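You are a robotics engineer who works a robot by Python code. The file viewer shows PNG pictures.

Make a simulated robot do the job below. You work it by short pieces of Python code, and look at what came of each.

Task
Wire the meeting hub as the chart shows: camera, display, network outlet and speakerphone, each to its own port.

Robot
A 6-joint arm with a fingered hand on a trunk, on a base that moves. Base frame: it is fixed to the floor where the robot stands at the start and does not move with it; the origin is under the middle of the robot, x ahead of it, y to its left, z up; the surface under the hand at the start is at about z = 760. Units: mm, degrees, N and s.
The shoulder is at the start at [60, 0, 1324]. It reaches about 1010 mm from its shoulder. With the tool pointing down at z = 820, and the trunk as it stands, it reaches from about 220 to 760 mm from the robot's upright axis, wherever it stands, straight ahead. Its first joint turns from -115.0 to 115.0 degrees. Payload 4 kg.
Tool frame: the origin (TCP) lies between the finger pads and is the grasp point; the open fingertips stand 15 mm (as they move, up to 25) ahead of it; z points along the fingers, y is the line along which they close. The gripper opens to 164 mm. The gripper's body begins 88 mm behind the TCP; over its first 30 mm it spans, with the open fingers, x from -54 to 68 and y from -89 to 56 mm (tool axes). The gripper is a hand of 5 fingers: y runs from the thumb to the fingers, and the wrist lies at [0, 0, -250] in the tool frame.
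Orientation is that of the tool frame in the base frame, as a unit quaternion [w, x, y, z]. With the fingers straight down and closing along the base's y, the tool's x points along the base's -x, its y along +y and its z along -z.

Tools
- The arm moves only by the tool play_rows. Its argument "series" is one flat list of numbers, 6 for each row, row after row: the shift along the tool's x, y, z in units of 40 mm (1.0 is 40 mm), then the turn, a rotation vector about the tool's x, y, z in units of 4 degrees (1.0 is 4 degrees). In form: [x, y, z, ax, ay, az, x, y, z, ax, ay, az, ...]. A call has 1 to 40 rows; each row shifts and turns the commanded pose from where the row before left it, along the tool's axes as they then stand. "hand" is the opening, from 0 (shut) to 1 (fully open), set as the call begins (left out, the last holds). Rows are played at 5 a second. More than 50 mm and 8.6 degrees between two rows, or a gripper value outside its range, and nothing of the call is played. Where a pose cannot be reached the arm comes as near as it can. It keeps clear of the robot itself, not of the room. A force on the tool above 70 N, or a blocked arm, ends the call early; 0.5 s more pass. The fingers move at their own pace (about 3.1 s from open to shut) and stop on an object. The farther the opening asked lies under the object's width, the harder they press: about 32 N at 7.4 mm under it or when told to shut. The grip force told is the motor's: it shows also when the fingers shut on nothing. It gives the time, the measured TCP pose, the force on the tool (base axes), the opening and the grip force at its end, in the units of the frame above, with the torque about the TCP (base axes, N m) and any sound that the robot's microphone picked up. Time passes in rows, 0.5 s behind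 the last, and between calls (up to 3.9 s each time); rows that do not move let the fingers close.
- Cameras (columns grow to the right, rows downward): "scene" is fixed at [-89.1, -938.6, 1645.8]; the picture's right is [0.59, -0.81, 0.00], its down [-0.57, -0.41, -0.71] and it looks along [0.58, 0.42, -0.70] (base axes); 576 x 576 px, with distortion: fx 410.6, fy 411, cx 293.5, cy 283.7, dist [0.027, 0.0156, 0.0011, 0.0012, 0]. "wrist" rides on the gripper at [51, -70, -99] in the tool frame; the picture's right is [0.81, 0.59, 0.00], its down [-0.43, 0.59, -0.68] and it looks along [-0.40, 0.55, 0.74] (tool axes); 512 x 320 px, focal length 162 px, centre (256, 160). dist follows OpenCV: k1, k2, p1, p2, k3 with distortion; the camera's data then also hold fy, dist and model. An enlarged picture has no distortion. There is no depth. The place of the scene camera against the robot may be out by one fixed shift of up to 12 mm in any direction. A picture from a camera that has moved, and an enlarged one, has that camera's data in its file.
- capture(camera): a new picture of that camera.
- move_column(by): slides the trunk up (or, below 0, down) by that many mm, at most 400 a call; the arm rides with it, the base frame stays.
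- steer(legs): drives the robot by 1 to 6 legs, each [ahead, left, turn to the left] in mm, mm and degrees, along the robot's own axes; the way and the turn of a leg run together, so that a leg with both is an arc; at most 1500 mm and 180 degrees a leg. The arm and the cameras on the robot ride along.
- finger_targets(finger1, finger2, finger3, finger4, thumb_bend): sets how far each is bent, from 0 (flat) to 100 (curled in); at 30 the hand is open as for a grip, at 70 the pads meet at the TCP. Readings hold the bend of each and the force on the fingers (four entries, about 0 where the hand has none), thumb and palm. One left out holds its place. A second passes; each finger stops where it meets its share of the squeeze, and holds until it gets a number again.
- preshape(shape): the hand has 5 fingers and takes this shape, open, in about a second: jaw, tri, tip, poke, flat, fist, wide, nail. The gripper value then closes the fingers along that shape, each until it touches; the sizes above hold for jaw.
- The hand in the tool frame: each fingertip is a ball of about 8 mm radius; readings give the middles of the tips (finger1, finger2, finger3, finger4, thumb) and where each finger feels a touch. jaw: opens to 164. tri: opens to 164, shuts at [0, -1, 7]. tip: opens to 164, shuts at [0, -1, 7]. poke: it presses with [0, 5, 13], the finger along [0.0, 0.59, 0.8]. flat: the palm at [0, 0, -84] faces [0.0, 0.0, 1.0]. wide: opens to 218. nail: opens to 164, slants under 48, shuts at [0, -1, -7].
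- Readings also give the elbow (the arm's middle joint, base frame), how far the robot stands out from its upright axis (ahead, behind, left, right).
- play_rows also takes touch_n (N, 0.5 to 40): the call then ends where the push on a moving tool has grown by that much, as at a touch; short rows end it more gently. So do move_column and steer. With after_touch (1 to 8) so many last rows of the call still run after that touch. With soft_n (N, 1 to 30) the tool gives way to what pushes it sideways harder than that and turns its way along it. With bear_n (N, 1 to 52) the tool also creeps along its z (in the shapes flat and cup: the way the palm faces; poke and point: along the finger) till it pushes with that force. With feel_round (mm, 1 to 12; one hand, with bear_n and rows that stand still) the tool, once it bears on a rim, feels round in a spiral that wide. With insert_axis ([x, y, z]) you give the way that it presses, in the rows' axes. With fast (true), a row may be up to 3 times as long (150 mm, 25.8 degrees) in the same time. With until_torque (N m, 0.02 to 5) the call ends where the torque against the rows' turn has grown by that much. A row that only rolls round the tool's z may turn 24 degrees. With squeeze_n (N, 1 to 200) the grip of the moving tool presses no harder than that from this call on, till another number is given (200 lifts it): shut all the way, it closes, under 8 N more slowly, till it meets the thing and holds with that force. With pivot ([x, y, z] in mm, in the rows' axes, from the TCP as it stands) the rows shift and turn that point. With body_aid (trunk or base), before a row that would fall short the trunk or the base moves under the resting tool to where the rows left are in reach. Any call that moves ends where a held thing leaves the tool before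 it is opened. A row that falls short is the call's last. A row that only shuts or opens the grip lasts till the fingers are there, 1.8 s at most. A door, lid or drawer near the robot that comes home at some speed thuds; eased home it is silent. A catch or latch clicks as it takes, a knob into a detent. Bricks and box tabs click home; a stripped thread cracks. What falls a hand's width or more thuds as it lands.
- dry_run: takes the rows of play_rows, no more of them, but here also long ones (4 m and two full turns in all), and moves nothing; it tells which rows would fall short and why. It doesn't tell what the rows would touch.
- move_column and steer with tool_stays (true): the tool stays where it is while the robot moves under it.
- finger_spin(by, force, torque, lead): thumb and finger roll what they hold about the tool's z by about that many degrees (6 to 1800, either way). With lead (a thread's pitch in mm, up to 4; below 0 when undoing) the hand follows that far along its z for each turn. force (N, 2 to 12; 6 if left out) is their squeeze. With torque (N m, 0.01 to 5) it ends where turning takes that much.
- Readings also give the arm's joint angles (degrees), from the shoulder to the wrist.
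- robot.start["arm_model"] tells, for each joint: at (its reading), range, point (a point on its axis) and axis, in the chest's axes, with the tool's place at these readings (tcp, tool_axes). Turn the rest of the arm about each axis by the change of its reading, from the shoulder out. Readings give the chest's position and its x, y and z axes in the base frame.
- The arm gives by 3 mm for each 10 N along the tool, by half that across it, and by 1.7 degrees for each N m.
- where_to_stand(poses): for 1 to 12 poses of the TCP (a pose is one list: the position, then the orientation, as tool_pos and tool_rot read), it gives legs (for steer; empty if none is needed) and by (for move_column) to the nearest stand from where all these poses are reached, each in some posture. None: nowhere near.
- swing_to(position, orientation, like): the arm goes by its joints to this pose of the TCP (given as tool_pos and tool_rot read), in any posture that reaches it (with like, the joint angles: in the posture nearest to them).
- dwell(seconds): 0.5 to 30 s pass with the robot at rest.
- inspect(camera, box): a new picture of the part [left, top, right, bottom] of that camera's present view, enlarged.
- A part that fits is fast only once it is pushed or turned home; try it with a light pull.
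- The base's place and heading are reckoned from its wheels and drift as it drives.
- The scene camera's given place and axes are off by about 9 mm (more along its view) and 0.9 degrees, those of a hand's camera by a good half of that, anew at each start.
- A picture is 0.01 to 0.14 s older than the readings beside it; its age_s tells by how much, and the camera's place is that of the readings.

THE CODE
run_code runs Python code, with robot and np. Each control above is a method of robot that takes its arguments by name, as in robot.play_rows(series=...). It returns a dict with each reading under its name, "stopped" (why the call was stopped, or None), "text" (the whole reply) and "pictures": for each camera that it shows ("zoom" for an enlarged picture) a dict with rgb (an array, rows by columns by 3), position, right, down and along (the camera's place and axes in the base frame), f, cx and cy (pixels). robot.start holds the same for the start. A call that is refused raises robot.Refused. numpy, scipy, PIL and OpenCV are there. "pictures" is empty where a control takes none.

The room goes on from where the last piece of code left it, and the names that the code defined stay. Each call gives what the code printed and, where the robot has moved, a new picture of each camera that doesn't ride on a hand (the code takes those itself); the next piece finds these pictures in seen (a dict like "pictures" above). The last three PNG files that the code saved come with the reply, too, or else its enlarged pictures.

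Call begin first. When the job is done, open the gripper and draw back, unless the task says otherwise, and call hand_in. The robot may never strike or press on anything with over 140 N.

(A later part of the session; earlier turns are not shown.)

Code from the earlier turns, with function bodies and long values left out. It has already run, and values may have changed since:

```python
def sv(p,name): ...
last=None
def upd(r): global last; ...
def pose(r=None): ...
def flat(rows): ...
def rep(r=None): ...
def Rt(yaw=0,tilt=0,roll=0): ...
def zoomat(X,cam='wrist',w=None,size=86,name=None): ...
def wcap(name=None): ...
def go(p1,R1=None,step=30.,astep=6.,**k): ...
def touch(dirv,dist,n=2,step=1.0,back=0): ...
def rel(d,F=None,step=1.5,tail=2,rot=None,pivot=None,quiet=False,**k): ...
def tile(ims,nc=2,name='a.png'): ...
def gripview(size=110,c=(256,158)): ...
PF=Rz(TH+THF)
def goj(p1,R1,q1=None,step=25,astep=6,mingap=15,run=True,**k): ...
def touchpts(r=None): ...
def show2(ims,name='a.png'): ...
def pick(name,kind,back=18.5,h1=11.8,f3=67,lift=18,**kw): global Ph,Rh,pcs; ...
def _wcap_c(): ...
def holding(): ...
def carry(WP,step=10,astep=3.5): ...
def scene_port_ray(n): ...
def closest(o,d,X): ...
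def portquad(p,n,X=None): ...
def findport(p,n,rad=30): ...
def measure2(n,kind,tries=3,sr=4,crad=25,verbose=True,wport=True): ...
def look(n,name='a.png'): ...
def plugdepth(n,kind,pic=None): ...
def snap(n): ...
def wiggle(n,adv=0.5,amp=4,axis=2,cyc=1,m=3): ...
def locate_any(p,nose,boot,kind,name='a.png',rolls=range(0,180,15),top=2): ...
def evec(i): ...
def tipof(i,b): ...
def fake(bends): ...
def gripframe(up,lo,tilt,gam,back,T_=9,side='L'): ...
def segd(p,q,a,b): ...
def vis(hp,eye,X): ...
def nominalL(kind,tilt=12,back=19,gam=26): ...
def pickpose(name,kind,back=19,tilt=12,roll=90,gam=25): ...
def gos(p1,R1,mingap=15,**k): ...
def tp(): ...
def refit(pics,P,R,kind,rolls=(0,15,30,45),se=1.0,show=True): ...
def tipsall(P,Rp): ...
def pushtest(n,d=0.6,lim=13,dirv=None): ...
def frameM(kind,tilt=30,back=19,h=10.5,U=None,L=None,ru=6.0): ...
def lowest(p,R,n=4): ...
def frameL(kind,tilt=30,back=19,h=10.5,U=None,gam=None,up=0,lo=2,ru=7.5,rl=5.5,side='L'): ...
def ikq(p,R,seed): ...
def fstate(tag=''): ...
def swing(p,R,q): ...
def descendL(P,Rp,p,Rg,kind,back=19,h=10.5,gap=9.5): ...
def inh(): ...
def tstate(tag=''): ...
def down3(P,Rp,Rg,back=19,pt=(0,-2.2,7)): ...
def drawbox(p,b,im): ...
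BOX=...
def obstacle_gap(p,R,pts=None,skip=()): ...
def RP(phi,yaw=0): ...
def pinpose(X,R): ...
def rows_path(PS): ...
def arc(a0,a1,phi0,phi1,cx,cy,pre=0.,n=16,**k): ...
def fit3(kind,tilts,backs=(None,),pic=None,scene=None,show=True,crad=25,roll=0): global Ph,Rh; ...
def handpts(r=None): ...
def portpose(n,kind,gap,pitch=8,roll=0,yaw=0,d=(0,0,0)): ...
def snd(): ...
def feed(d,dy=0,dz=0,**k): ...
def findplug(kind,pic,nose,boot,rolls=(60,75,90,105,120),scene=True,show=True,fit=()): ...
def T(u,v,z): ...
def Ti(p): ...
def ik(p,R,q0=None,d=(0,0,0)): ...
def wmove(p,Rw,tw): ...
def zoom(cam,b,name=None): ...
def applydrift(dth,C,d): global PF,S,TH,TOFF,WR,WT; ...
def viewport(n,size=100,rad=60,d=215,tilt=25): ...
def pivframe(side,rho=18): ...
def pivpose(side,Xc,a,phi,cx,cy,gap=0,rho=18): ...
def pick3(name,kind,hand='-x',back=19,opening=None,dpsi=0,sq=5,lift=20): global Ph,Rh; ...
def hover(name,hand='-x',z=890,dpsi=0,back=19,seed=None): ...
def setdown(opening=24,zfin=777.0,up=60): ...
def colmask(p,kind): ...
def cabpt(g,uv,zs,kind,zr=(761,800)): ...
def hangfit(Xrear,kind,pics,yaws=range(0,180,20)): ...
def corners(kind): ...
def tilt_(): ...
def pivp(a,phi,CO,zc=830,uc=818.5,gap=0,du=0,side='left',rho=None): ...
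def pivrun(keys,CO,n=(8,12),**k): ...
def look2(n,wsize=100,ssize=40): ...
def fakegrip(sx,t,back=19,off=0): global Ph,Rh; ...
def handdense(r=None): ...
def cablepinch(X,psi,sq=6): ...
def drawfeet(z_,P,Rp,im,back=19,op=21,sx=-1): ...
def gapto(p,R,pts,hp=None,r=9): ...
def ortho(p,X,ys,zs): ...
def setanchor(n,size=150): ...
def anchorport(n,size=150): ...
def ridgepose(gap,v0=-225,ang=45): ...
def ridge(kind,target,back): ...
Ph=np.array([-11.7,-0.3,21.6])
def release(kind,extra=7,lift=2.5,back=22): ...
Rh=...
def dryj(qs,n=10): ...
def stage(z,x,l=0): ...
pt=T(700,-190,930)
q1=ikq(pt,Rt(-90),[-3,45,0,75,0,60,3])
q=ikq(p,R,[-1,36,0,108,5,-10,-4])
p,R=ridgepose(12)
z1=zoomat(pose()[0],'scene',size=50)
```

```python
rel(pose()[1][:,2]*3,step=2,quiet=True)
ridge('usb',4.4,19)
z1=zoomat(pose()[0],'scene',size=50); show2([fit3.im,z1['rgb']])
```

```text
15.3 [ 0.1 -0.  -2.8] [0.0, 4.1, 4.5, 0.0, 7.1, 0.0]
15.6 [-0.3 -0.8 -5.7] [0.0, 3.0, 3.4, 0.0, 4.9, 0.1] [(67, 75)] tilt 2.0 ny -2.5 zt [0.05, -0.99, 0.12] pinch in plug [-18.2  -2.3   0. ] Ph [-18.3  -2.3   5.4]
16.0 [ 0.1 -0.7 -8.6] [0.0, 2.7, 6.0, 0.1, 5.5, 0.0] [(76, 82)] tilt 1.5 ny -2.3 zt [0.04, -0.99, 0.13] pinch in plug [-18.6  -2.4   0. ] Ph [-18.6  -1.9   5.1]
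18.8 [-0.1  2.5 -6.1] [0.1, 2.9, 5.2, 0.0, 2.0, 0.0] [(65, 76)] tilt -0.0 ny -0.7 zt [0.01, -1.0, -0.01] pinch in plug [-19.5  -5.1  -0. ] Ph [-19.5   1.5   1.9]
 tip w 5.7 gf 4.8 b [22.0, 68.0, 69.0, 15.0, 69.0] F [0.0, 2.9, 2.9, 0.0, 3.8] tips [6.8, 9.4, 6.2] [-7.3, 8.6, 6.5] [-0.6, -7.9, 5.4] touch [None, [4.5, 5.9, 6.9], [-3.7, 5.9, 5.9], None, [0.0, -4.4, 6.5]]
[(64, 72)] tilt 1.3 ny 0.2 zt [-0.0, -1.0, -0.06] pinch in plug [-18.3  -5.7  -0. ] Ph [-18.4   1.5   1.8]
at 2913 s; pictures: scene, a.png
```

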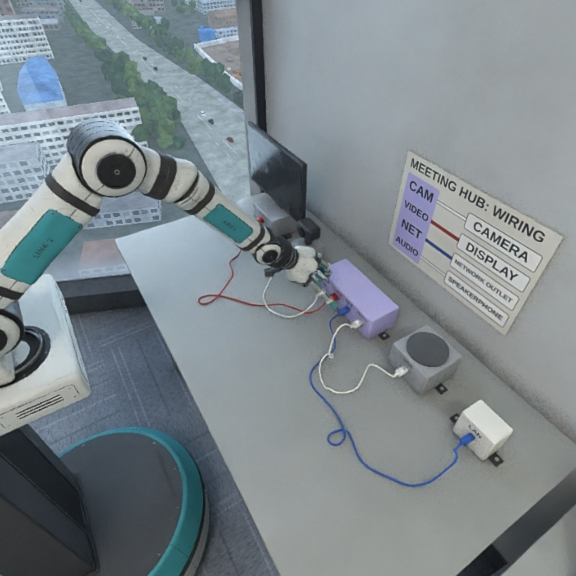

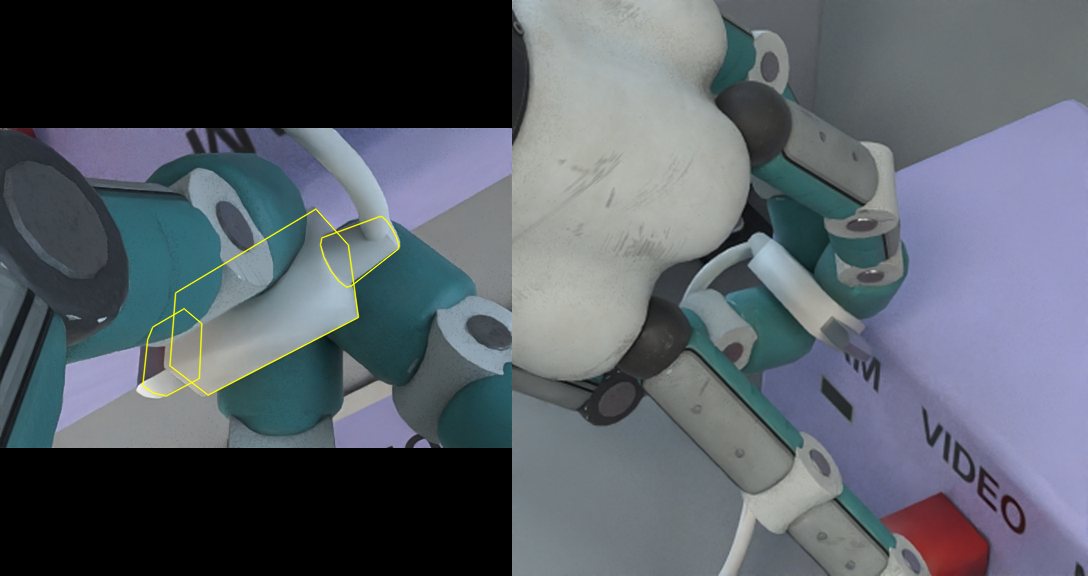

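```python
p,R=ridgepose(50); gos(p,R,mingap=2,step=5); tstate()
upd(robot.dwell(seconds=4)); tstate()
fit3('usb',(0,),(19,),pic=gripview(100,(252,152)))
z1=zoomat(pose()[0],'scene',size=40); show2([fit3.im,z1['rgb']])
```

```text
t 2915.2 pos [629.4, -479.8, 882.3] F [-0.9, -0.8, 0.0] T [0.01, 0.02, 0.01] stop None J [-0.9, 39.7, 0.0, 103.2, 6.2, -8.2, -5.5]
   err [ 0.8 -0.2  0.3] [-0.3  0.   0. ]
 tip w 4.9 gf 5.5 b [22.0, 69.0, 69.0, 15.0, 69.0] F [0.0, 3.4, 3.5, 0.0, 4.3] tips [8.5, 8.6, 5.9] [-5.9, 7.6, 7.0] [-0.2, -8.4, 6.2] touch [None, [5.3, 4.9, 5.2], [-3.5, 5.3, 5.7], None, [0.1, -5.0, 4.9]]
 tip w 5.2 gf 4.9 b [22.0, 69.0, 69.0, 15.0, 69.0] F [0.0, 2.9, 3.3, 0.0, 4.1] tips [8.5, 8.6, 5.9] [-5.3, 8.6, 7.4] [-0.2, -8.4, 6.2] touch [None, [5.2, 6.3, 5.5], [-4.3, 6.6, 6.7], None, [0.5, -5.0, 6.4]]
[(75, 85)] tilt -0.9 ny -0.5 zt [0.01, -1.0, 0.04] pinch in plug [-18.   -6.5  -0. ] Ph [-17.9   0.2   0.2]
at 2919 s; pictures: scene, a.png
```

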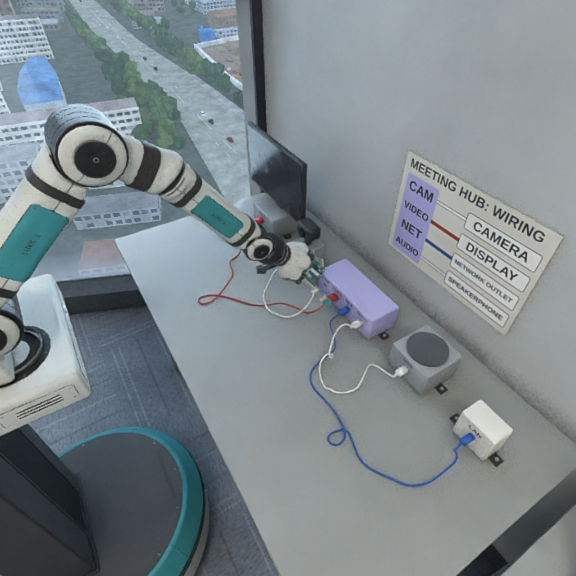

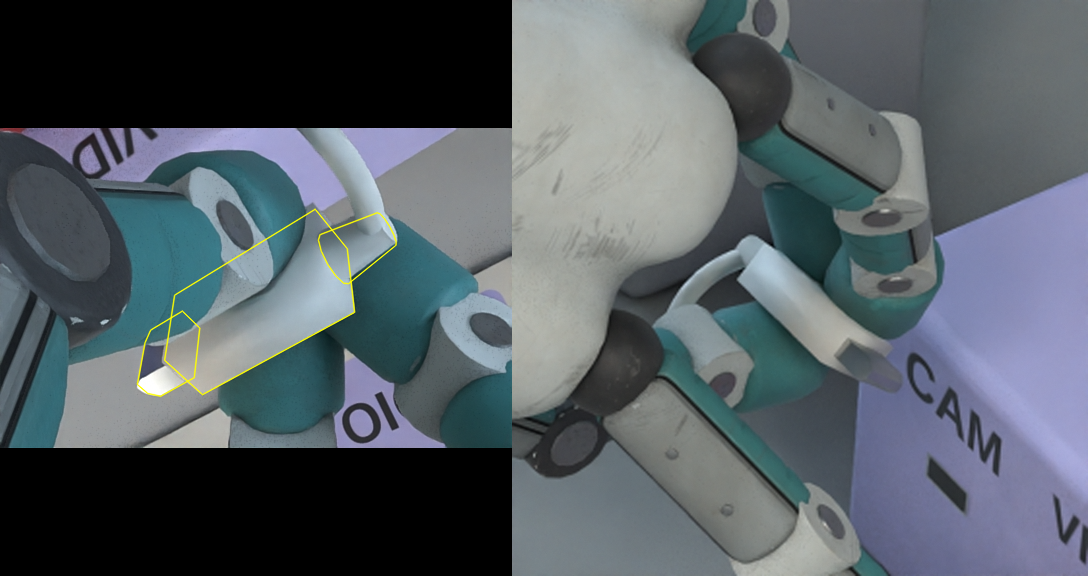

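```python
p,R=ridgepose(95); gos(p,R,mingap=2,step=6)
pt=T(715,-190,925); q1=ikq(pt,Rt(-90),[-3,45,0,75,0,60,3]); swing(pt,Rt(-90),q1)
gos(T(715,-180,840),Rt(-90),step=8); tstate()
w=wcap(); z1=zoomat(T(690,-150,780),'scene',size=110); show2([w['rgb'],z1['rgb']])
```

```text
t 2921.2 pos [599.6, -468.6, 915.9] F [0.3, -0.6, 0.0] T [-0.02, -0.02, 0.06] stop None J [-0.9, 32.5, 0.0, 110.3, 6.7, -8.0, -6.0]
   err [-0.7 -0.2  2. ] [-0.3  0.   0. ]
t 2923.8 pos [590.8, -427.8, 925.0] F [-0.2, 0.0, -0.3] T [-0.01, -0.01, 0.0] stop None J [-3.7, 45.5, 0.0, 72.7, 0.0, 61.8, 3.9]
t 2926.4 pos [597.6, -417.6, 840.0] F [0.0, 0.6, 0.6] T [0.0, -0.02, 0.01] stop None J [-4.6, 52.8, 0.0, 72.9, 0.0, 54.2, 4.9]
   err [1.8 0.7 0. ] [0.  0.2 0.2]
 tip w 5.4 gf 5.2 b [22.0, 69.0, 69.0, 15.0, 69.0] F [0.1, 3.1, 3.5, 0.0, 3.9] tips [7.1, 9.0, 5.7] [-5.3, 8.6, 7.4] [-0.2, -8.4, 5.4] touch [None, [4.5, 5.3, 6.2], [-3.9, 5.5, 6.0], None, [0.2, -4.8, 5.7]]
at 2926 s; pictures: scene, a.png
```

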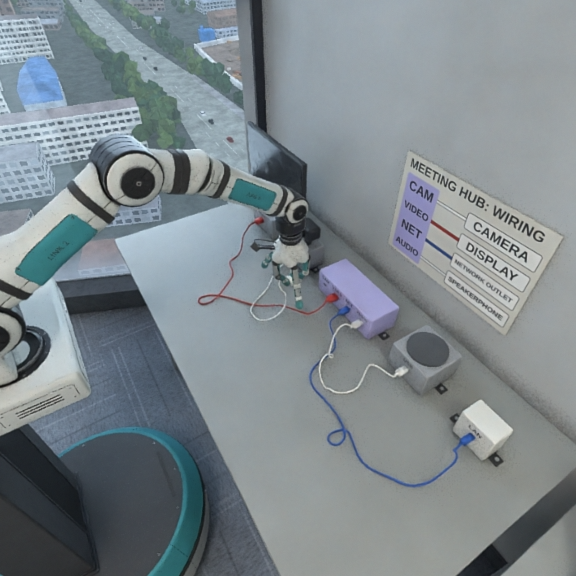

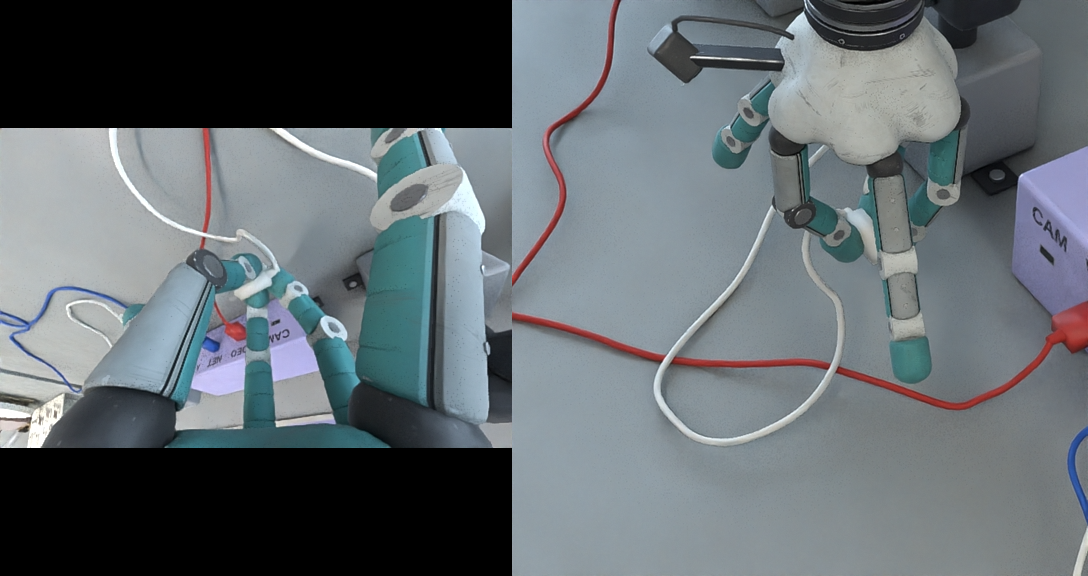

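```python
gos(T(742,-160,835),Rt(-90),step=6,mingap=5)
gos(T(742,-160,796),Rt(-90),step=5,mingap=5,touch_n=3); tstate()
w=wcap(); g=gripview(200,(252,130)); z1=zoomat(T(720,-160,780),'scene',size=90); show2([g['rgb'],z1['rgb']])
```

```text
t 2928.1 pos [627.1, -409.7, 834.8] F [-0.1, 0.6, 0.2] T [0.03, 0.04, 0.01] stop None J [-6.0, 57.5, 0.0, 64.7, 0.0, 57.2, 6.8]
   err [-1.1 -0.1 -0.2] [-0.2 -0.4 -0.4]
t 2930.0 pos [630.1, -410.0, 796.0] F [0.1, 0.2, -0.4] T [0.02, -0.03, -0.02] stop None J [-6.0, 61.8, 0.0, 62.8, 0.1, 55.2, 6.3]
   err [ 1.9 -0.4  0. ] [-0.  -0.2 -0.1]
 tip w 5.4 gf 4.9 b [22.0, 69.0, 69.0, 15.0, 69.0] F [0.1, 3.1, 3.3, 0.0, 4.0] tips [7.1, 9.0, 5.7] [-5.3, 8.6, 7.4] [-0.2, -8.4, 5.4] touch [None, [5.2, 6.2, 6.6], [-4.4, 6.0, 6.1], None, [-0.4, -4.6, 6.0]]
at 2930 s; pictures: scene, a.png
```

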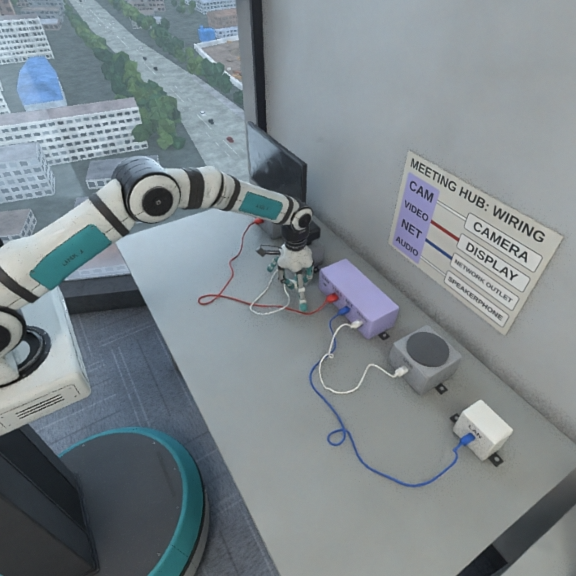

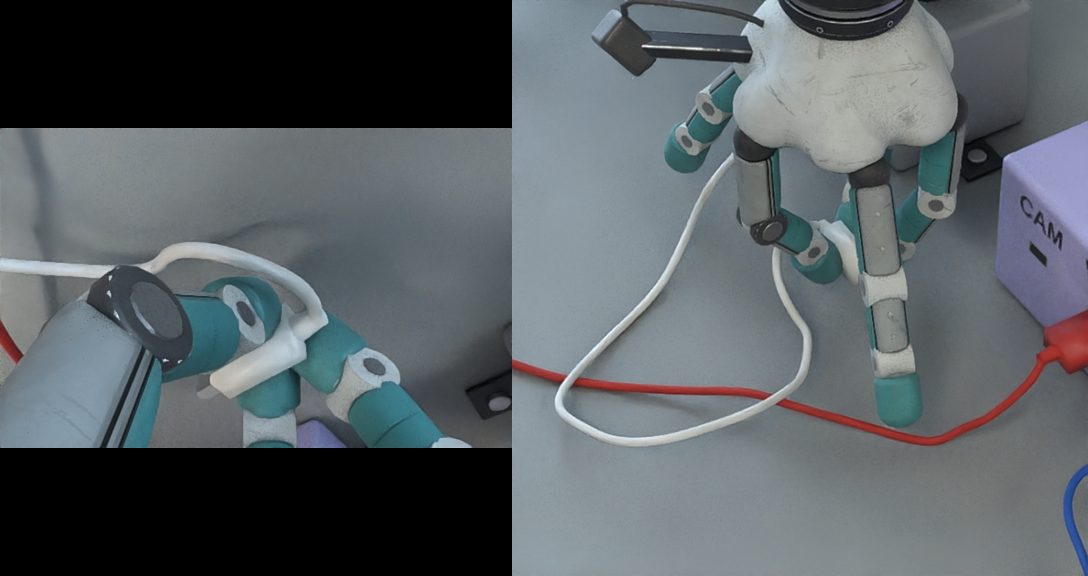

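```python
rel([0,0,780-pose()[0][2]],step=2,touch_n=3,tail=1,quiet=True)
if not last['stopped']: touch([0,0,-1],6,n=2.0,step=0.5)
print(Ti(pose()[0]),last['finger forces'],touchpts())
rel([0,0,0.7],tail=2,quiet=True); print(Ti(pose()[0]),last['mean force'])
upd(robot.play_rows(series=[0]*6*6,hand=12/164)); tstate('loose')
g1=gripview(100,(252,152)); sv(g1,'a.png')
```

```text
t 2935.5 pos [629.2, -410.6, 775.5] F [-0.2, 0.4, 1.0] T [-0.02, 0.01, 0.0] stop stopped in row 12: the force on the tool changed by as much as was asked; the commanded pose now lies on the row's line, as far along as the tool got J [-6.0, 64.1, 0.0, 61.8, 0.1, 53.9, 6.4]
[ 743.3 -160.6  775.5] [0.0, 3.7, 4.6, 0.0, 4.0, 0.0] [None, [4.0, 6.5, 6.0], [-4.4, 6.0, 7.8], None, [0.3, -5.2, 5.8]]
[ 743.  -160.2  775.9] [0.14, 0.46, -0.09]
loose tip w 12.5 gf 0.0 b [10.0, 67.0, 67.0, 9.0, 67.0] F [0.0, 0.2, 0.1, 0.1, 0.0] tips [9.0, 12.7, 6.5] [-8.3, 11.3, 7.2] [-0.4, -14.4, 6.9] touch [None, None, None, None, None]
at 2938 s; pictures: scene, a.png
```

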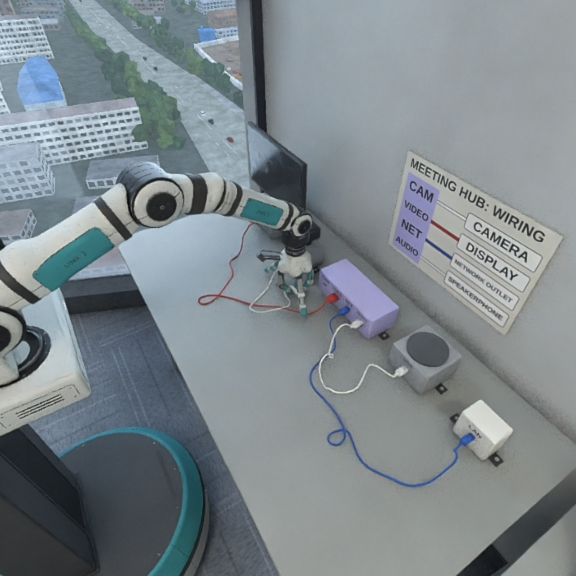

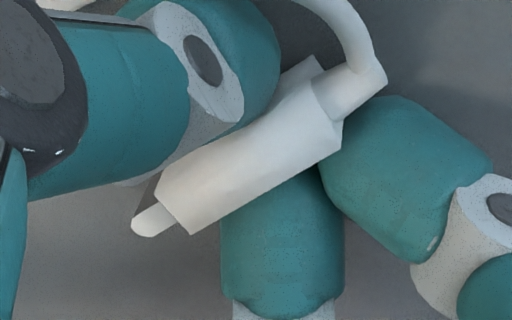

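```python
upd(robot.play_rows(series=[0]*6*8,hand=2/164,squeeze_n=5)); tstate('closed')
rel([0,0,6],step=1.5,quiet=True,tail=0); rel([0,0,14],step=3,tail=3,quiet=True); tstate('lifted')
fakegrip(-1,0,19)
fit3('usb',(0,),(19,),pic=gripview(100,(252,152)))
s2=zoomat(pose()[0],'scene',size=50); show2([fit3.im,s2['rgb']])
```

```text
closed tip w 6.3 gf 4.5 b [17.0, 68.0, 68.0, 22.0, 68.0] F [0.0, 3.6, 5.4, 0.1, 5.5] tips [7.3, 9.1, 7.1] [-7.3, 9.9, 6.9] [0.1, -11.7, 6.7] touch [None, [4.9, 4.9, 6.8], [-5.0, 6.5, 10.0], None, [0.0, -6.3, 6.0]]
lifted tip w 6.2 gf 4.8 b [17.0, 68.0, 68.0, 22.0, 68.0] F [0.0, 3.6, 4.0, 0.1, 5.3] tips [7.3, 9.1, 7.1] [-7.3, 9.9, 6.9] [0.1, -11.7, 6.7] touch [None, [5.0, 5.2, 6.9], [-4.9, 4.5, 6.6], None, [0.3, -6.5, 5.6]]
[(75, 79)] tilt 0.0 ny -0.3 zt [0.0, -1.0, 0.07] pinch in plug [-18.9   0.6  -0. ] Ph [-18.9  -0.6   7.6]
at 2943 s; pictures: scene, a.png
```

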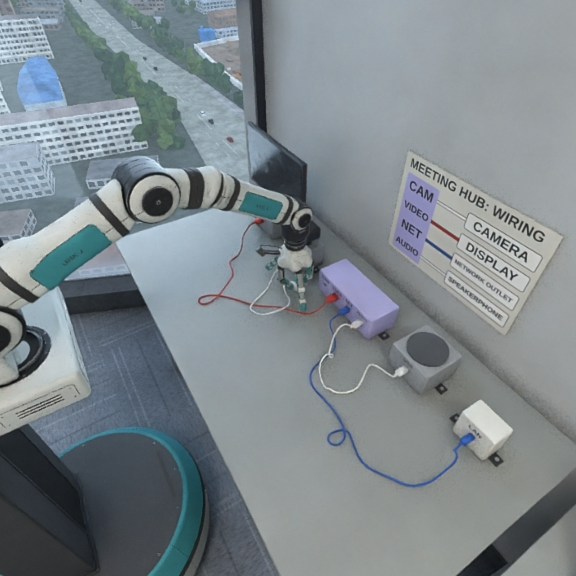

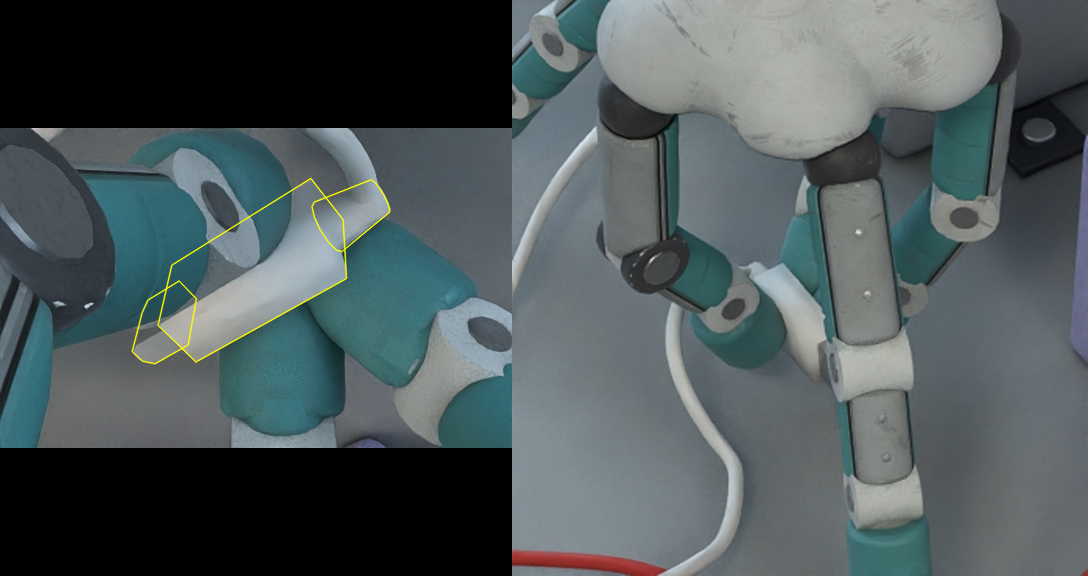

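```python
p,R=pose(); go(p+[0,0,60],R,step=8,quiet=True); gos(T(720,-225,925),Rt(-90),step=10,quiet=True)
p,R=ridgepose(95); q=ikq(p,R,[-1,36,0,108,5,-10,-4]); swing(p,R,q)
p,R=ridgepose(12); gos(p,R,mingap=2,step=8,touch_n=3)
fit3('usb',(0,),(19,),pic=gripview(100,(252,152))); im0=fit3.im
zt=pose()[1][:,2]; pS=pose()[0]
rel(zt*8,step=2,tail=1,quiet=True,touch_n=3)
for i in range(10):
    rel(zt*1.0,step=0.5,tail=3,quiet=True); F=pose()[1].T@np.array(last['mean force'])
    if F[2]<-2.0: break
print(round((pose()[0]-pS)@zt,1),F.round(1),last['finger forces'])
assert F[2]<-2
upd(robot.play_rows(series=[0]*6*4,hand=2/164,squeeze_n=2.5))
for i in range(6):
    rel(zt*0.8,step=0.4,tail=3,quiet=True); F=pose()[1].T@np.array(last['mean force'])
    print(round((pose()[0]-pS)@zt,1),F.round(1),last['finger forces'],end=' ')
    fit3('usb',(0,),(19,),pic=gripview(100,(252,152)))
    if F[2]<-8 or Ph[2]<5.4: break
upd(robot.play_rows(series=[0]*6*4,hand=2/164,squeeze_n=5))
rel(-zt*20,step=3,tail=3,quiet=True); tstate()
fit3('usb',(0,),(19,),pic=gripview(100,(252,152))); tile([im0,fit3.im])
```

```text
t 2950.3 pos [595.2, -467.0, 919.1] F [-0.6, 0.2, -0.3] T [0.02, 0.0, 0.0] stop None J [-0.8, 31.5, 0.0, 110.9, 4.6, -7.4, -3.7]
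t 2954.3 pos [650.6, -489.3, 861.3] F [-0.5, 0.1, -0.1] T [0.02, -0.01, 0.02] stop None J [-0.8, 44.9, 0.0, 97.6, 5.8, -7.8, -5.2]
   err [-0.2 -1.   0.4] [-0.3  0.   0. ]
[(77, 84)] tilt 0.9 ny -0.1 zt [0.0, -1.0, 0.06] pinch in plug [-18.9   0.8  -0. ] Ph [-18.9  -0.6   8.1]
15.2 [-0.3 -0.2 -3.1] [0.0, 4.5, 4.5, 0.1, 6.1, 0.1]
15.8 [ 0.5 -0.5 -3.6] [0.0, 3.2, 3.0, 0.1, 4.5, 0.0] [(81, 88)] tilt 0.9 ny 0.6 zt [-0.01, -1.0, 0.06] pinch in plug [-18.7  -0.1   0. ] Ph [-18.7  -0.8   7.2]
15.7 [ 0.8 -0.4 -3.9] [0.1, 3.3, 3.0, 0.0, 4.4, 0.0] [(80, 90)] tilt 1.0 ny 0.5 zt [-0.01, -1.0, 0.05] pinch in plug [-19.    0.3  -0. ] Ph [-18.9  -0.6   7.6]
15.7 [ 0.1  0.1 -5.6] [0.1, 3.6, 3.3, 0.0, 4.6, 0.0] [(81, 86)] tilt 1.1 ny 0.6 zt [-0.01, -1.0, 0.05] pinch in plug [-19.1  -0.4  -0. ] Ph [-19.1  -0.6   6.9]
16.4 [-0.6 -0.4 -5.6] [0.0, 3.6, 3.3, 0.0, 4.8, 0.0] [(79, 86)] tilt 1.1 ny 0.5 zt [-0.01, -1.0, 0.04] pinch in plug [-19.2  -1.1  -0. ] Ph [-19.2  -0.6   6.3]
18.4 [ 0.1 -0.6 -6.1] [0.0, 3.5, 3.2, 0.0, 4.8, 0.1] [(81, 88)] tilt 0.9 ny 0.4 zt [-0.01, -1.0, 0.05] pinch in plug [-19.1  -1.9   0. ] Ph [-19.1  -0.7   5.4]
 tip w 6.2 gf 5.3 b [15.0, 68.0, 68.0, 22.0, 68.0] F [0.1, 3.9, 3.9, 0.0, 5.4] tips [6.9, 9.5, 7.1] [-6.5, 8.5, 6.8] [0.1, -11.7, 6.7] touch [None, [4.4, 4.3, 7.7], [-3.7, 4.8, 6.9], None, [-0.2, -6.0, 6.7]]
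[(76, 87)] tilt 1.4 ny 0.0 zt [0.0, -1.0, 0.04] pinch in plug [-19.2  -0.9   0. ] Ph [-19.3  -0.9   6.6]
at 2976 s; pictures: scene, a.png
```

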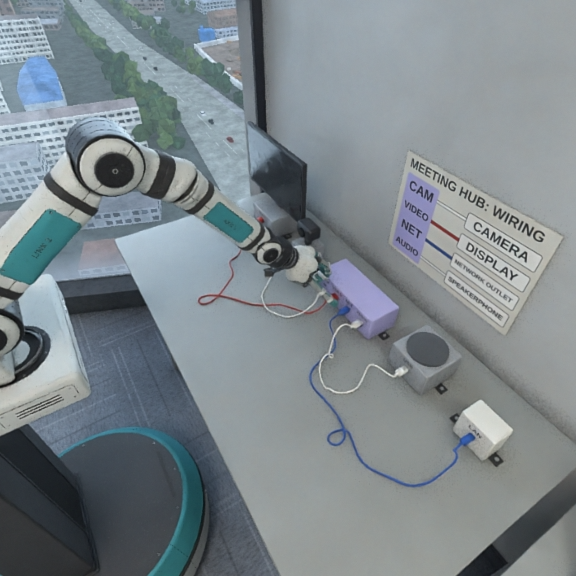

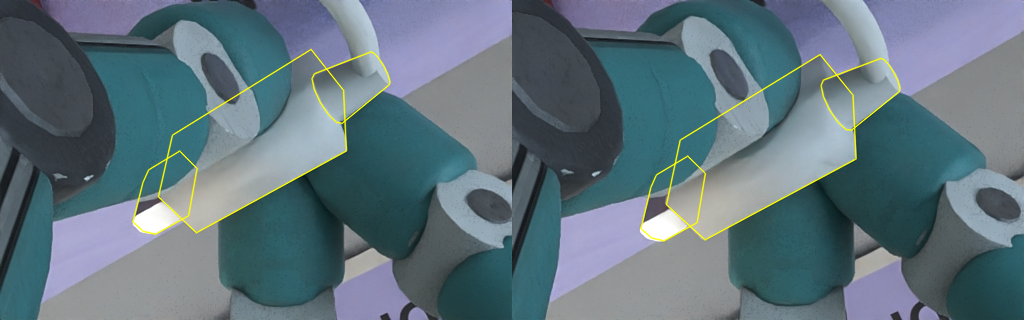

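```python
zt=pose()[1][:,2]; pS=pose()[0]
rel(zt*14+pose()[1][:,1]*0.7,step=2,tail=1,quiet=True,touch_n=3)
for i in range(10):
    rel(zt*0.8,step=0.4,tail=3,quiet=True); F=pose()[1].T@np.array(last['mean force'])
    if F[2]<-2.5: break
print(round((pose()[0]-pS)@zt,1),F.round(1),last['finger forces'])
assert F[2]<-2
upd(robot.play_rows(series=[0]*6*4,hand=2/164,squeeze_n=2.5))
for i in range(9):
    rel(zt*0.5,step=0.25,tail=3,quiet=True); F=pose()[1].T@np.array(last['mean force'])
    print(round((pose()[0]-pS)@zt,1),F.round(1),last['finger forces'],end=' ')
    fit3('usb',(0,),(19,),pic=gripview(100,(252,152)))
    if F[2]<-8 or Ph[2]<4.3 or abs(F[1])>1.3: break
upd(robot.play_rows(series=[0]*6*4,hand=2/164,squeeze_n=5))
rel(-zt*20,step=3,tail=3,quiet=True); tstate()
fit3('usb',(0,),(19,),pic=gripview(100,(252,152))); tile([im0,fit3.im])
```

```text
18.0 [ 0.6 -0.1 -4.3] [0.0, 4.8, 4.6, 0.0, 6.5, 0.0]
17.7 [ 0.5 -0.3 -4.9] [0.1, 3.2, 3.7, 0.0, 4.9, 0.1] [(82, 88)] tilt 1.0 ny 1.1 zt [-0.02, -1.0, 0.01] pinch in plug [-18.4  -2.8   0. ] Ph [-18.4  -0.7   4.5]
18.6 [-0.1  0.4 -5.7] [0.0, 3.4, 3.6, 0.0, 4.1, 0.0] [(81, 88)] tilt 1.1 ny 1.0 zt [-0.02, -1.0, 0.02] pinch in plug [-19.   -3.2   0. ] Ph [-19.1  -0.7   4.2]
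 tip w 7.1 gf 4.9 b [18.0, 69.0, 68.0, 23.0, 68.0] F [0.0, 3.9, 4.6, 0.0, 6.1] tips [6.2, 9.6, 6.5] [-7.4, 8.7, 6.2] [0.1, -11.7, 6.7] touch [None, [5.9, 4.7, 7.5], [-4.3, 5.0, 6.8], None, [0.1, -5.6, 6.8]]
[(77, 90)] tilt 0.5 ny -0.1 zt [0.0, -1.0, 0.0] pinch in plug [-18.9  -2.7   0. ] Ph [-18.9  -0.8   4.4]
at 2993 s; pictures: scene, a.png
```

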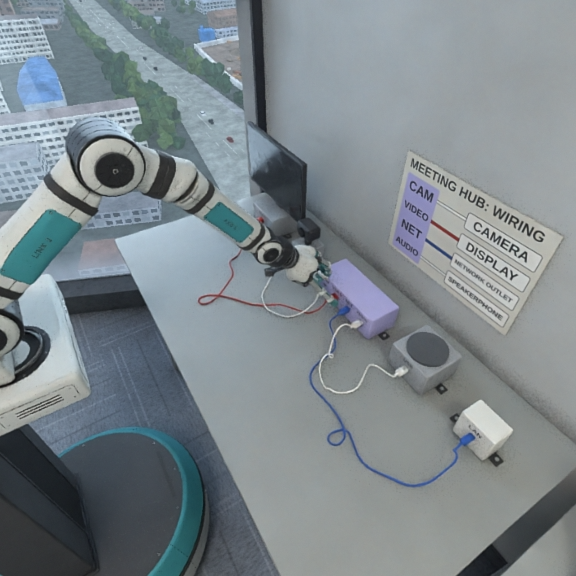

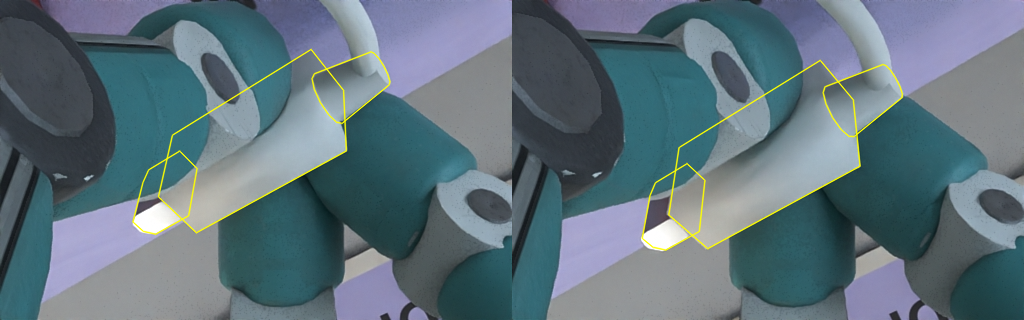

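```python
p,R=ridgepose(95); gos(p,R,mingap=2,step=8,quiet=True)
pt=T(720,-205,935); q1=ikq(pt,Rt(-90),[-3,45,0,75,0,60,3]); swing(pt,Rt(-90),q1)
CO=corners('usb'); print(np.round(CO,1))
HPD=handdense()
campl=[T(u,-61.3,805.6) for u in (778,787,796,805)]
for key,kw in [((41,42,865),dict(gap=17,du=-55)),((41,42,838),dict(gap=11,du=-20)),((41,42,836),dict(gap=10,du=1)),((57,42,835),dict(gap=5.5,du=1)),((58,26,831),dict(gap=5.5,du=1)),((58,10,828),dict(gap=5.5,du=1)),((59,1,826),dict(gap=5.5,du=1))]:
    p,R=pivp(key[0],key[1],CO,key[2],**kw); print(key,Ti(p).round(),obstacle_gap(p,R,HPD),gapto(p,R,campl,HPD),ik(p,R,[10,60,0,60,55,60,-40])[0].round())
p,R=pivp(41,42,CO,865,gap=17,du=-55); q1=ikq(p,R,[10,60,0,60,55,60,-40]); goj(p,R,q1=q1,mingap=10,step=12,astep=5)
w=wcap(); z1=zoomat(T(760,-150,820),'scene',size=110); show2([w['rgb'],z1['rgb']]); tstate()
```

```text
t 2997.7 pos [591.7, -443.3, 934.6] F [1.5, -0.8, -0.1] T [-0.01, 0.01, 0.03] stop None J [-2.4, 45.4, 0.0, 71.3, 0.1, 63.0, 2.8]
[[27.9  7.8]
 [25.9  8.8]
 [18.9 10.7]]
(41, 42, 865) [ 760. -152.  882.] (43.6, 'f4tip', 'table') (94.8, 'f2tip') [  7.  57.   0.  69.  51.  61. -40.]
(41, 42, 838) [ 795. -158.  855.] (10.4, 'f3L0_0.75', 'hub') (82.9, 'f2tip') [  7.  67.   0.  55.  49.  64. -36.]
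(41, 42, 836) [ 816. -159.  853.] (3.8, 'f4L0_0.25', 'hub') (84.3, 'thtip') [  7.  72.   0.  45.  48.  67. -32.]
(57, 42, 835) [ 815. -168.  859.] (5.0, 'f4L0_0.25', 'hub') (94.8, 'thtip') [  8.  71.   0.  46.  47.  68. -33.]
(58, 26, 831) [ 813. -166.  856.] (8.6, 'f3L0_0.25', 'hub') (69.0, 'f1tip') [  3.  63.   0.  57.  34.  53. -25.]
(58, 10, 828) [ 812. -165.  853.] (9.1, 'f3L0_0.25', 'hub') (38.0, 'f1tip') [-2. 58.  0. 64. 14. 43. -8.]
(59, 1, 826) [ 811. -164.  851.] (8.7, 'f3tip', 'hub') (20.1, 'f1tip') [-6. 56.  0. 67. -1. 39.  7.]
goj to [  7.  57.   0.  69.  51.  61. -40.] rows 11 gap (43.6, 'f4tip', 'table')
t 3000.4 pos [646.5, -408.4, 881.4] F [0.45, -0.14, 0.39] T [0.02, 0.01, 0.0] stop None J [7.5, 57.4, 0.0, 68.4, 50.5, 62.2, -39.7]
   err [-1.3 -0.  -0.9]
 tip w 5.7 gf 4.9 b [18.0, 68.0, 68.0, 23.0, 68.0] F [0.1, 3.7, 4.2, 0.0, 5.3] tips [6.4, 9.3, 7.7] [-7.3, 8.5, 6.4] [0.1, -11.7, 6.7] touch [None, [4.2, 4.9, 7.1], [-3.8, 4.7, 7.2], None, [-0.4, -6.3, 6.9]]
at 3000 s; pictures: scene, a.png
```

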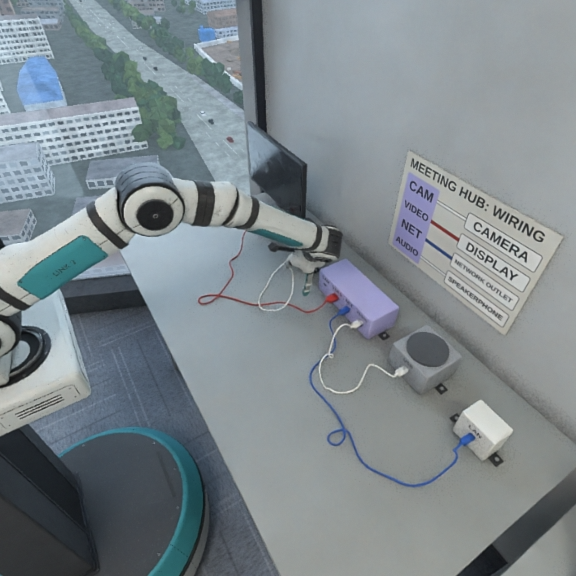

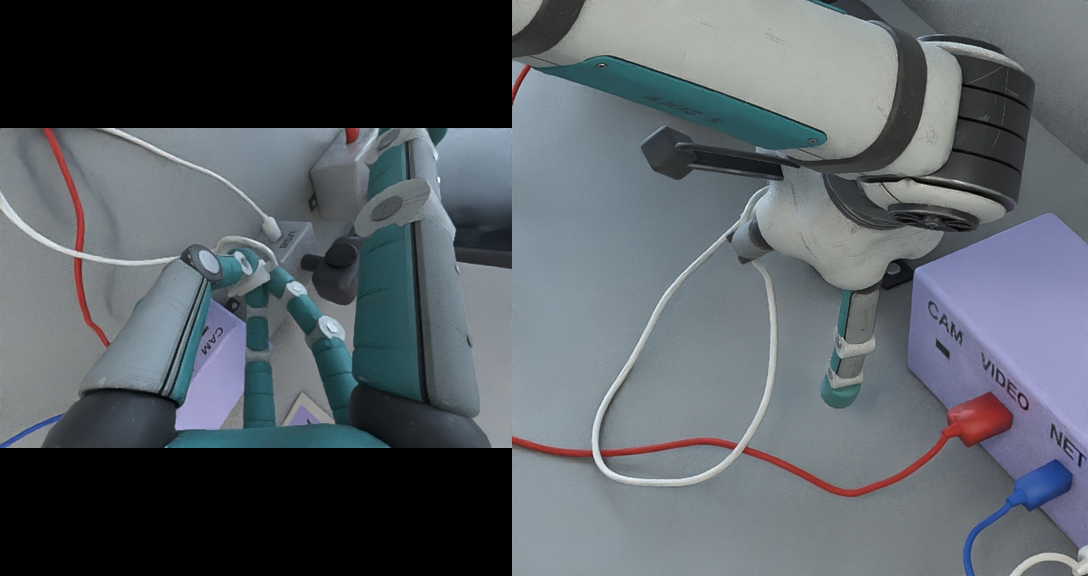

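```python
vid=[T(u,-274.9,805.6) for u in (778,787,796,805)]
for key,kw in [((41,42,838),dict(gap=11,du=-20)),((41,42,837),dict(gap=11.5,du=-10)),((41,42,836),dict(gap=10.5,du=1))]:
    p,R=pivp(key[0],key[1],CO,key[2],**kw); print(gapto(p,R,vid,HPD))
    gos(p,R,mingap=1,step=4,touch_n=3,tail=2)
    if last['stopped']: break
tstate()
fit3('usb',(0,),(19,),pic=gripview(100,(252,152))); w=wcap(); tile([fit3.im,gripview(200,(240,160))['rgb']])
```

```text
(19.1, 'f4L1_0.25')
t 3003.4 pos [678.7, -426.9, 856.0] F [0.01, 0.27, -0.12] T [0.01, -0.05, -0.03] stop None J [7.7, 66.4, 0.0, 55.3, 49.4, 64.5, -36.5]
   err [ 0.5 -0.1  0.7] [ 0.1 -0.  -0. ]
(19.2, 'f4L1_0.25')
t 3004.6 pos [687.7, -430.4, 854.2] F [0.24, 0.11, 0.01] T [0.02, -0.02, 0.01] stop None J [7.5, 68.7, 0.0, 51.1, 48.7, 65.6, -34.9]
   err [ 0.  -0.4 -0.1] [ 0.1 -0.1  0.1]
(17.9, 'f4L1_0.25')
t 3005.9 pos [697.0, -435.2, 853.4] F [-0.21, 0.33, -0.49] T [0.02, -0.01, -0.01] stop None J [7.5, 71.4, 0.0, 46.1, 48.0, 67.1, -32.9]
   err [-0.6 -0.2  0.1] [ 0.1 -0.2 -0.2]
 tip w 4.7 gf 4.7 b [18.0, 68.0, 68.0, 23.0, 69.0] F [0.0, 3.9, 4.3, 0.0, 5.4] tips [6.4, 9.3, 7.7] [-7.7, 8.6, 6.6] [0.1, -11.7, 6.7] touch [None, [4.0, 5.3, 7.5], [-5.5, 4.6, 7.1], None, [-0.1, -6.7, 7.1]]
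[(81, 89)] tilt -0.4 ny -0.2 zt [0.0, -1.0, 0.01] pinch in plug [-18.9  -2.    0. ] Ph [-18.9  -0.9   4.9]
at 3006 s; pictures: scene, a.png
```

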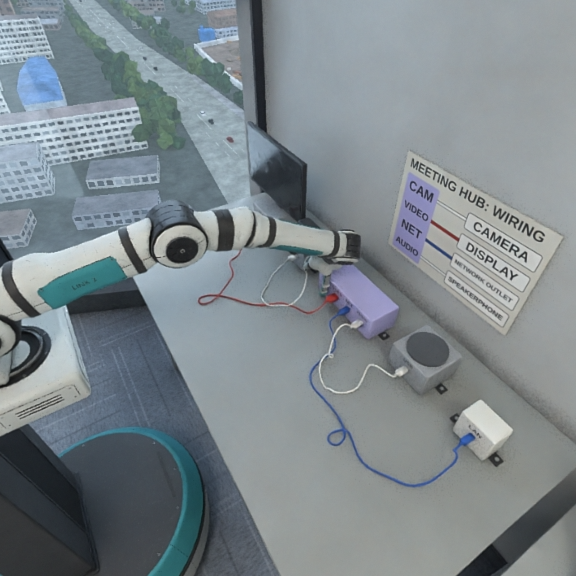

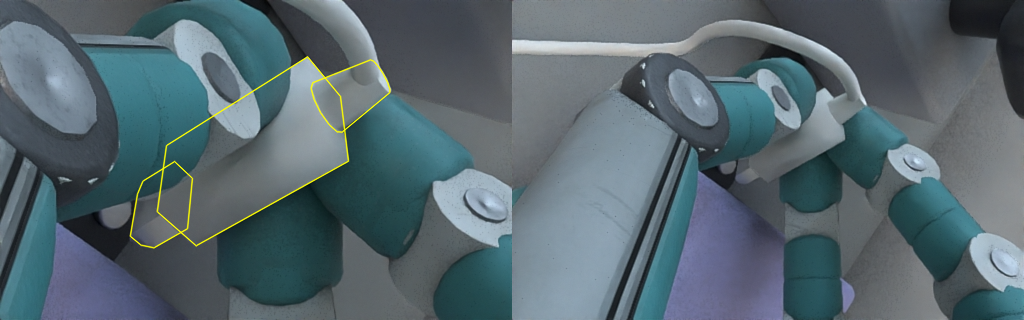

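```python
CO=corners('usb')
pivrun([(41,42,836),(57,42,835),(58,10,828)],CO,n=(8,14),gap=5.5,du=1)
fit3('usb',(25,35,45,55),(16,19),pic=gripview(100,(252,152))); tile([fit3.im,gripview(200,(240,160))['rgb']])
```

```text
t 3011.8 pos [693.7, -439.3, 853.8] F [0.45, 2.06, 0.38] T [0.02, -0.04, 0.03] stop None J [-2.0, 57.5, 0.0, 64.0, 13.9, 42.8, -8.3]
 tip w 5.7 gf 5.4 b [18.0, 68.0, 68.0, 23.0, 68.0] F [0.0, 4.4, 3.7, 0.0, 5.3] tips [6.4, 9.3, 7.7] [-5.5, 8.7, 7.8] [-0.2, -10.7, 7.2] touch [None, [5.1, 5.6, 7.2], [-3.7, 4.9, 6.6], None, [0.7, -5.7, 7.4]]
[(63, 73), (62, 73), (61, 69), (58, 66)] tilt 40.6 ny 0.3 zt [-0.02, -1.0, -0.01] pinch in plug [-18.2  -0.3  -0. ] Ph [-14.1  -0.2  18.6]
at 3012 s; pictures: scene, a.png
```

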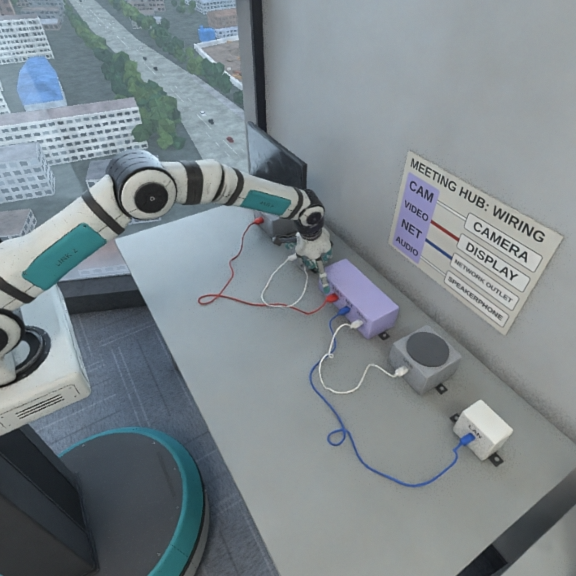

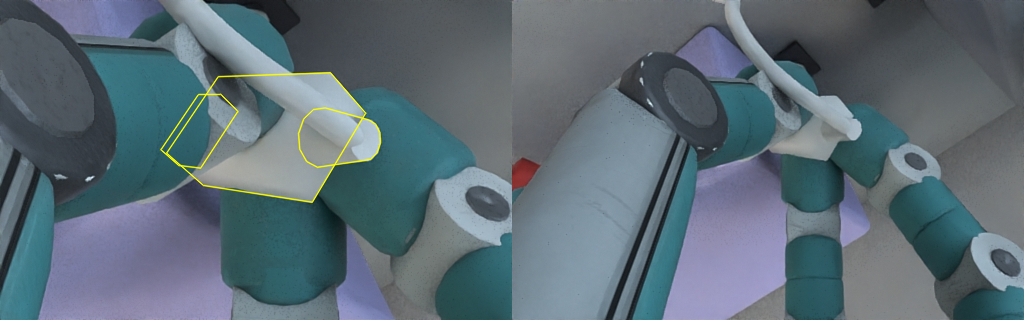

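```python
sav=(Ph.copy(),Rh.copy())
HPD=handdense()
oth=[T(u,v,805.6) for u in (778,787,796,805) for v in (-61.3,-274.9,-331.4,-388)]
for t in (45,50,55,60,65,70,75):
    fakegrip(-1,t,18,0); p,R=portpose('CAM','usb',-9,pitch=7.5)
    q,e=ik(p,R,[0,50,0,100,-120,60,-40])
    print(t,[obstacle_gap(p,R,HPD,skip=[b for b in BOX if b!=n])[:2] for n in ('hub','cambase','camhead','table')],gapto(p,R,oth,HPD),Ti(p+R@HPD['f4tip'][0]).round(),q.round(),round(e,1))
Ph,Rh=sav; fit3.sx=-1
```

```text
45 [(6.2, 'f3tip'), (18.0, 'f4pip'), (26.6, 'f4pip'), (2.0, 'palm90')] (34.8, 'f2tip') [ 861. -149.  831.] [ -20.   76.    0.   74. -109.   73.  -34.] 0.0
50 [(6.5, 'f3tip'), (19.4, 'f4pip'), (28.0, 'f4L1_0.75'), (2.7, 'palm90')] (34.5, 'f2tip') [ 855. -144.  831.] [ -19.   73.    0.   79. -115.   71.  -29.] 0.0
55 [(6.8, 'f3tip'), (20.6, 'f4L1_0.5'), (28.7, 'f4L1_0.25'), (3.4, 'palm90')] (34.3, 'f2tip') [ 848. -139.  832.] [ -17.   71.    0.   84. -122.   70.  -25.] 0.0
60 [(7.2, 'f3tip'), (21.0, 'f4L1_0.25'), (28.2, 'f4dip'), (4.0, 'palm90')] (34.0, 'f2tip') [ 841. -135.  833.] [ -16.   70.    0.   88. -129.   69.  -21.] 0.0
65 [(7.5, 'f3tip'), (20.6, 'f4dip'), (28.0, 'f4L0_0.75'), (4.5, 'palm90')] (33.6, 'f2L0_0.25') [ 834. -131.  834.] [ -14.   69.    0.   91. -137.   68.  -17.] 0.0
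70 [(7.8, 'thtip'), (20.6, 'f4L0_0.5'), (27.2, 'f4L0_0.25'), (4.9, 'palm90')] (32.8, 'f2L0_0.25') [ 826. -128.  835.] [ -12.   67.    0.   94. -145.   68.  -13.] 0.0
75 [(7.8, 'thtip'), (19.4, 'f4L0_0.25'), (26.4, 'f4tip'), (5.2, 'palm90')] (28.4, 'f1tip') [ 818. -126.  836.] [ -10.   67.    0.   97. -153.   68.  -10.] 0.0
at 3012 s; pictures: none, as the robot has not moved
```

```python
CO=corners('usb'); print(np.round(CO,1))
pivrun([(58,10,828),(60,1,826)],CO,n=(5,),gap=5.5,du=1)
fit3('usb',(45,52,60),(16,19),pic=gripview(100,(252,152))); im0=fit3.im
rel([0,6,0],PF,step=2,touch_n=3,quiet=True); rel([-35,0,5],PF,step=4,touch_n=3); tstate()
fit3('usb',(45,52,60),(16,19),pic=gripview(100,(252,152))); tile([im0,fit3.im])
z1=zoomat(T(740,-160,810),'scene',size=110); sv(z1,'b.png')
```

```text
[[27.2  5.4]
 [25.2  6.4]
 [18.2  8.3]]
t 3014.2 pos [688.1, -441.1, 852.6] F [1.12, 1.89, 0.29] T [0.06, -0.02, 0.02] stop None J [-5.2, 55.5, 0.0, 67.9, -1.3, 38.4, 6.6]
 tip w 5.7 gf 5.2 b [18.0, 68.0, 68.0, 23.0, 68.0] F [0.1, 4.5, 4.0, 0.0, 4.7] tips [6.4, 9.3, 7.7] [-5.5, 8.7, 7.8] [-0.2, -10.7, 7.2] touch [None, [3.8, 5.8, 7.0], [-3.9, 5.4, 7.2], None, [0.8, -5.9, 5.7]]
[(62, 63), (58, 60), (55, 57), (48, 60)] tilt 59.4 ny 2.1 zt [-0.04, -1.0, 0.02] pinch in plug [-17.8   0.1   0. ] Ph [-9.   0.3 22.3]
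t 3017.8 pos [657.9, -422.5, 857.6] F [0.01, -0.29, -0.32] T [0.03, -0.02, 0.01] stop None J [-6.1, 49.6, 0.0, 78.0, -2.1, 34.1, 8.1]
 tip w 5.7 gf 4.9 b [18.0, 68.0, 68.0, 23.0, 68.0] F [0.1, 4.2, 4.3, 0.0, 5.1] tips [6.4, 9.3, 7.7] [-5.5, 8.7, 7.8] [-0.2, -10.7, 7.2] touch [None, [3.7, 4.7, 6.1], [-3.9, 5.6, 7.2], None, [1.1, -5.7, 6.7]]
[(59, 64), (57, 65), (52, 54), (34, 51)] tilt 53.8 ny 0.0 zt [-0.01, -1.0, -0.01] pinch in plug [-18.8  -0.    0. ] Ph [-11.1  -0.3  22.1]
at 3018 s; pictures: scene, a.png, b.png
```

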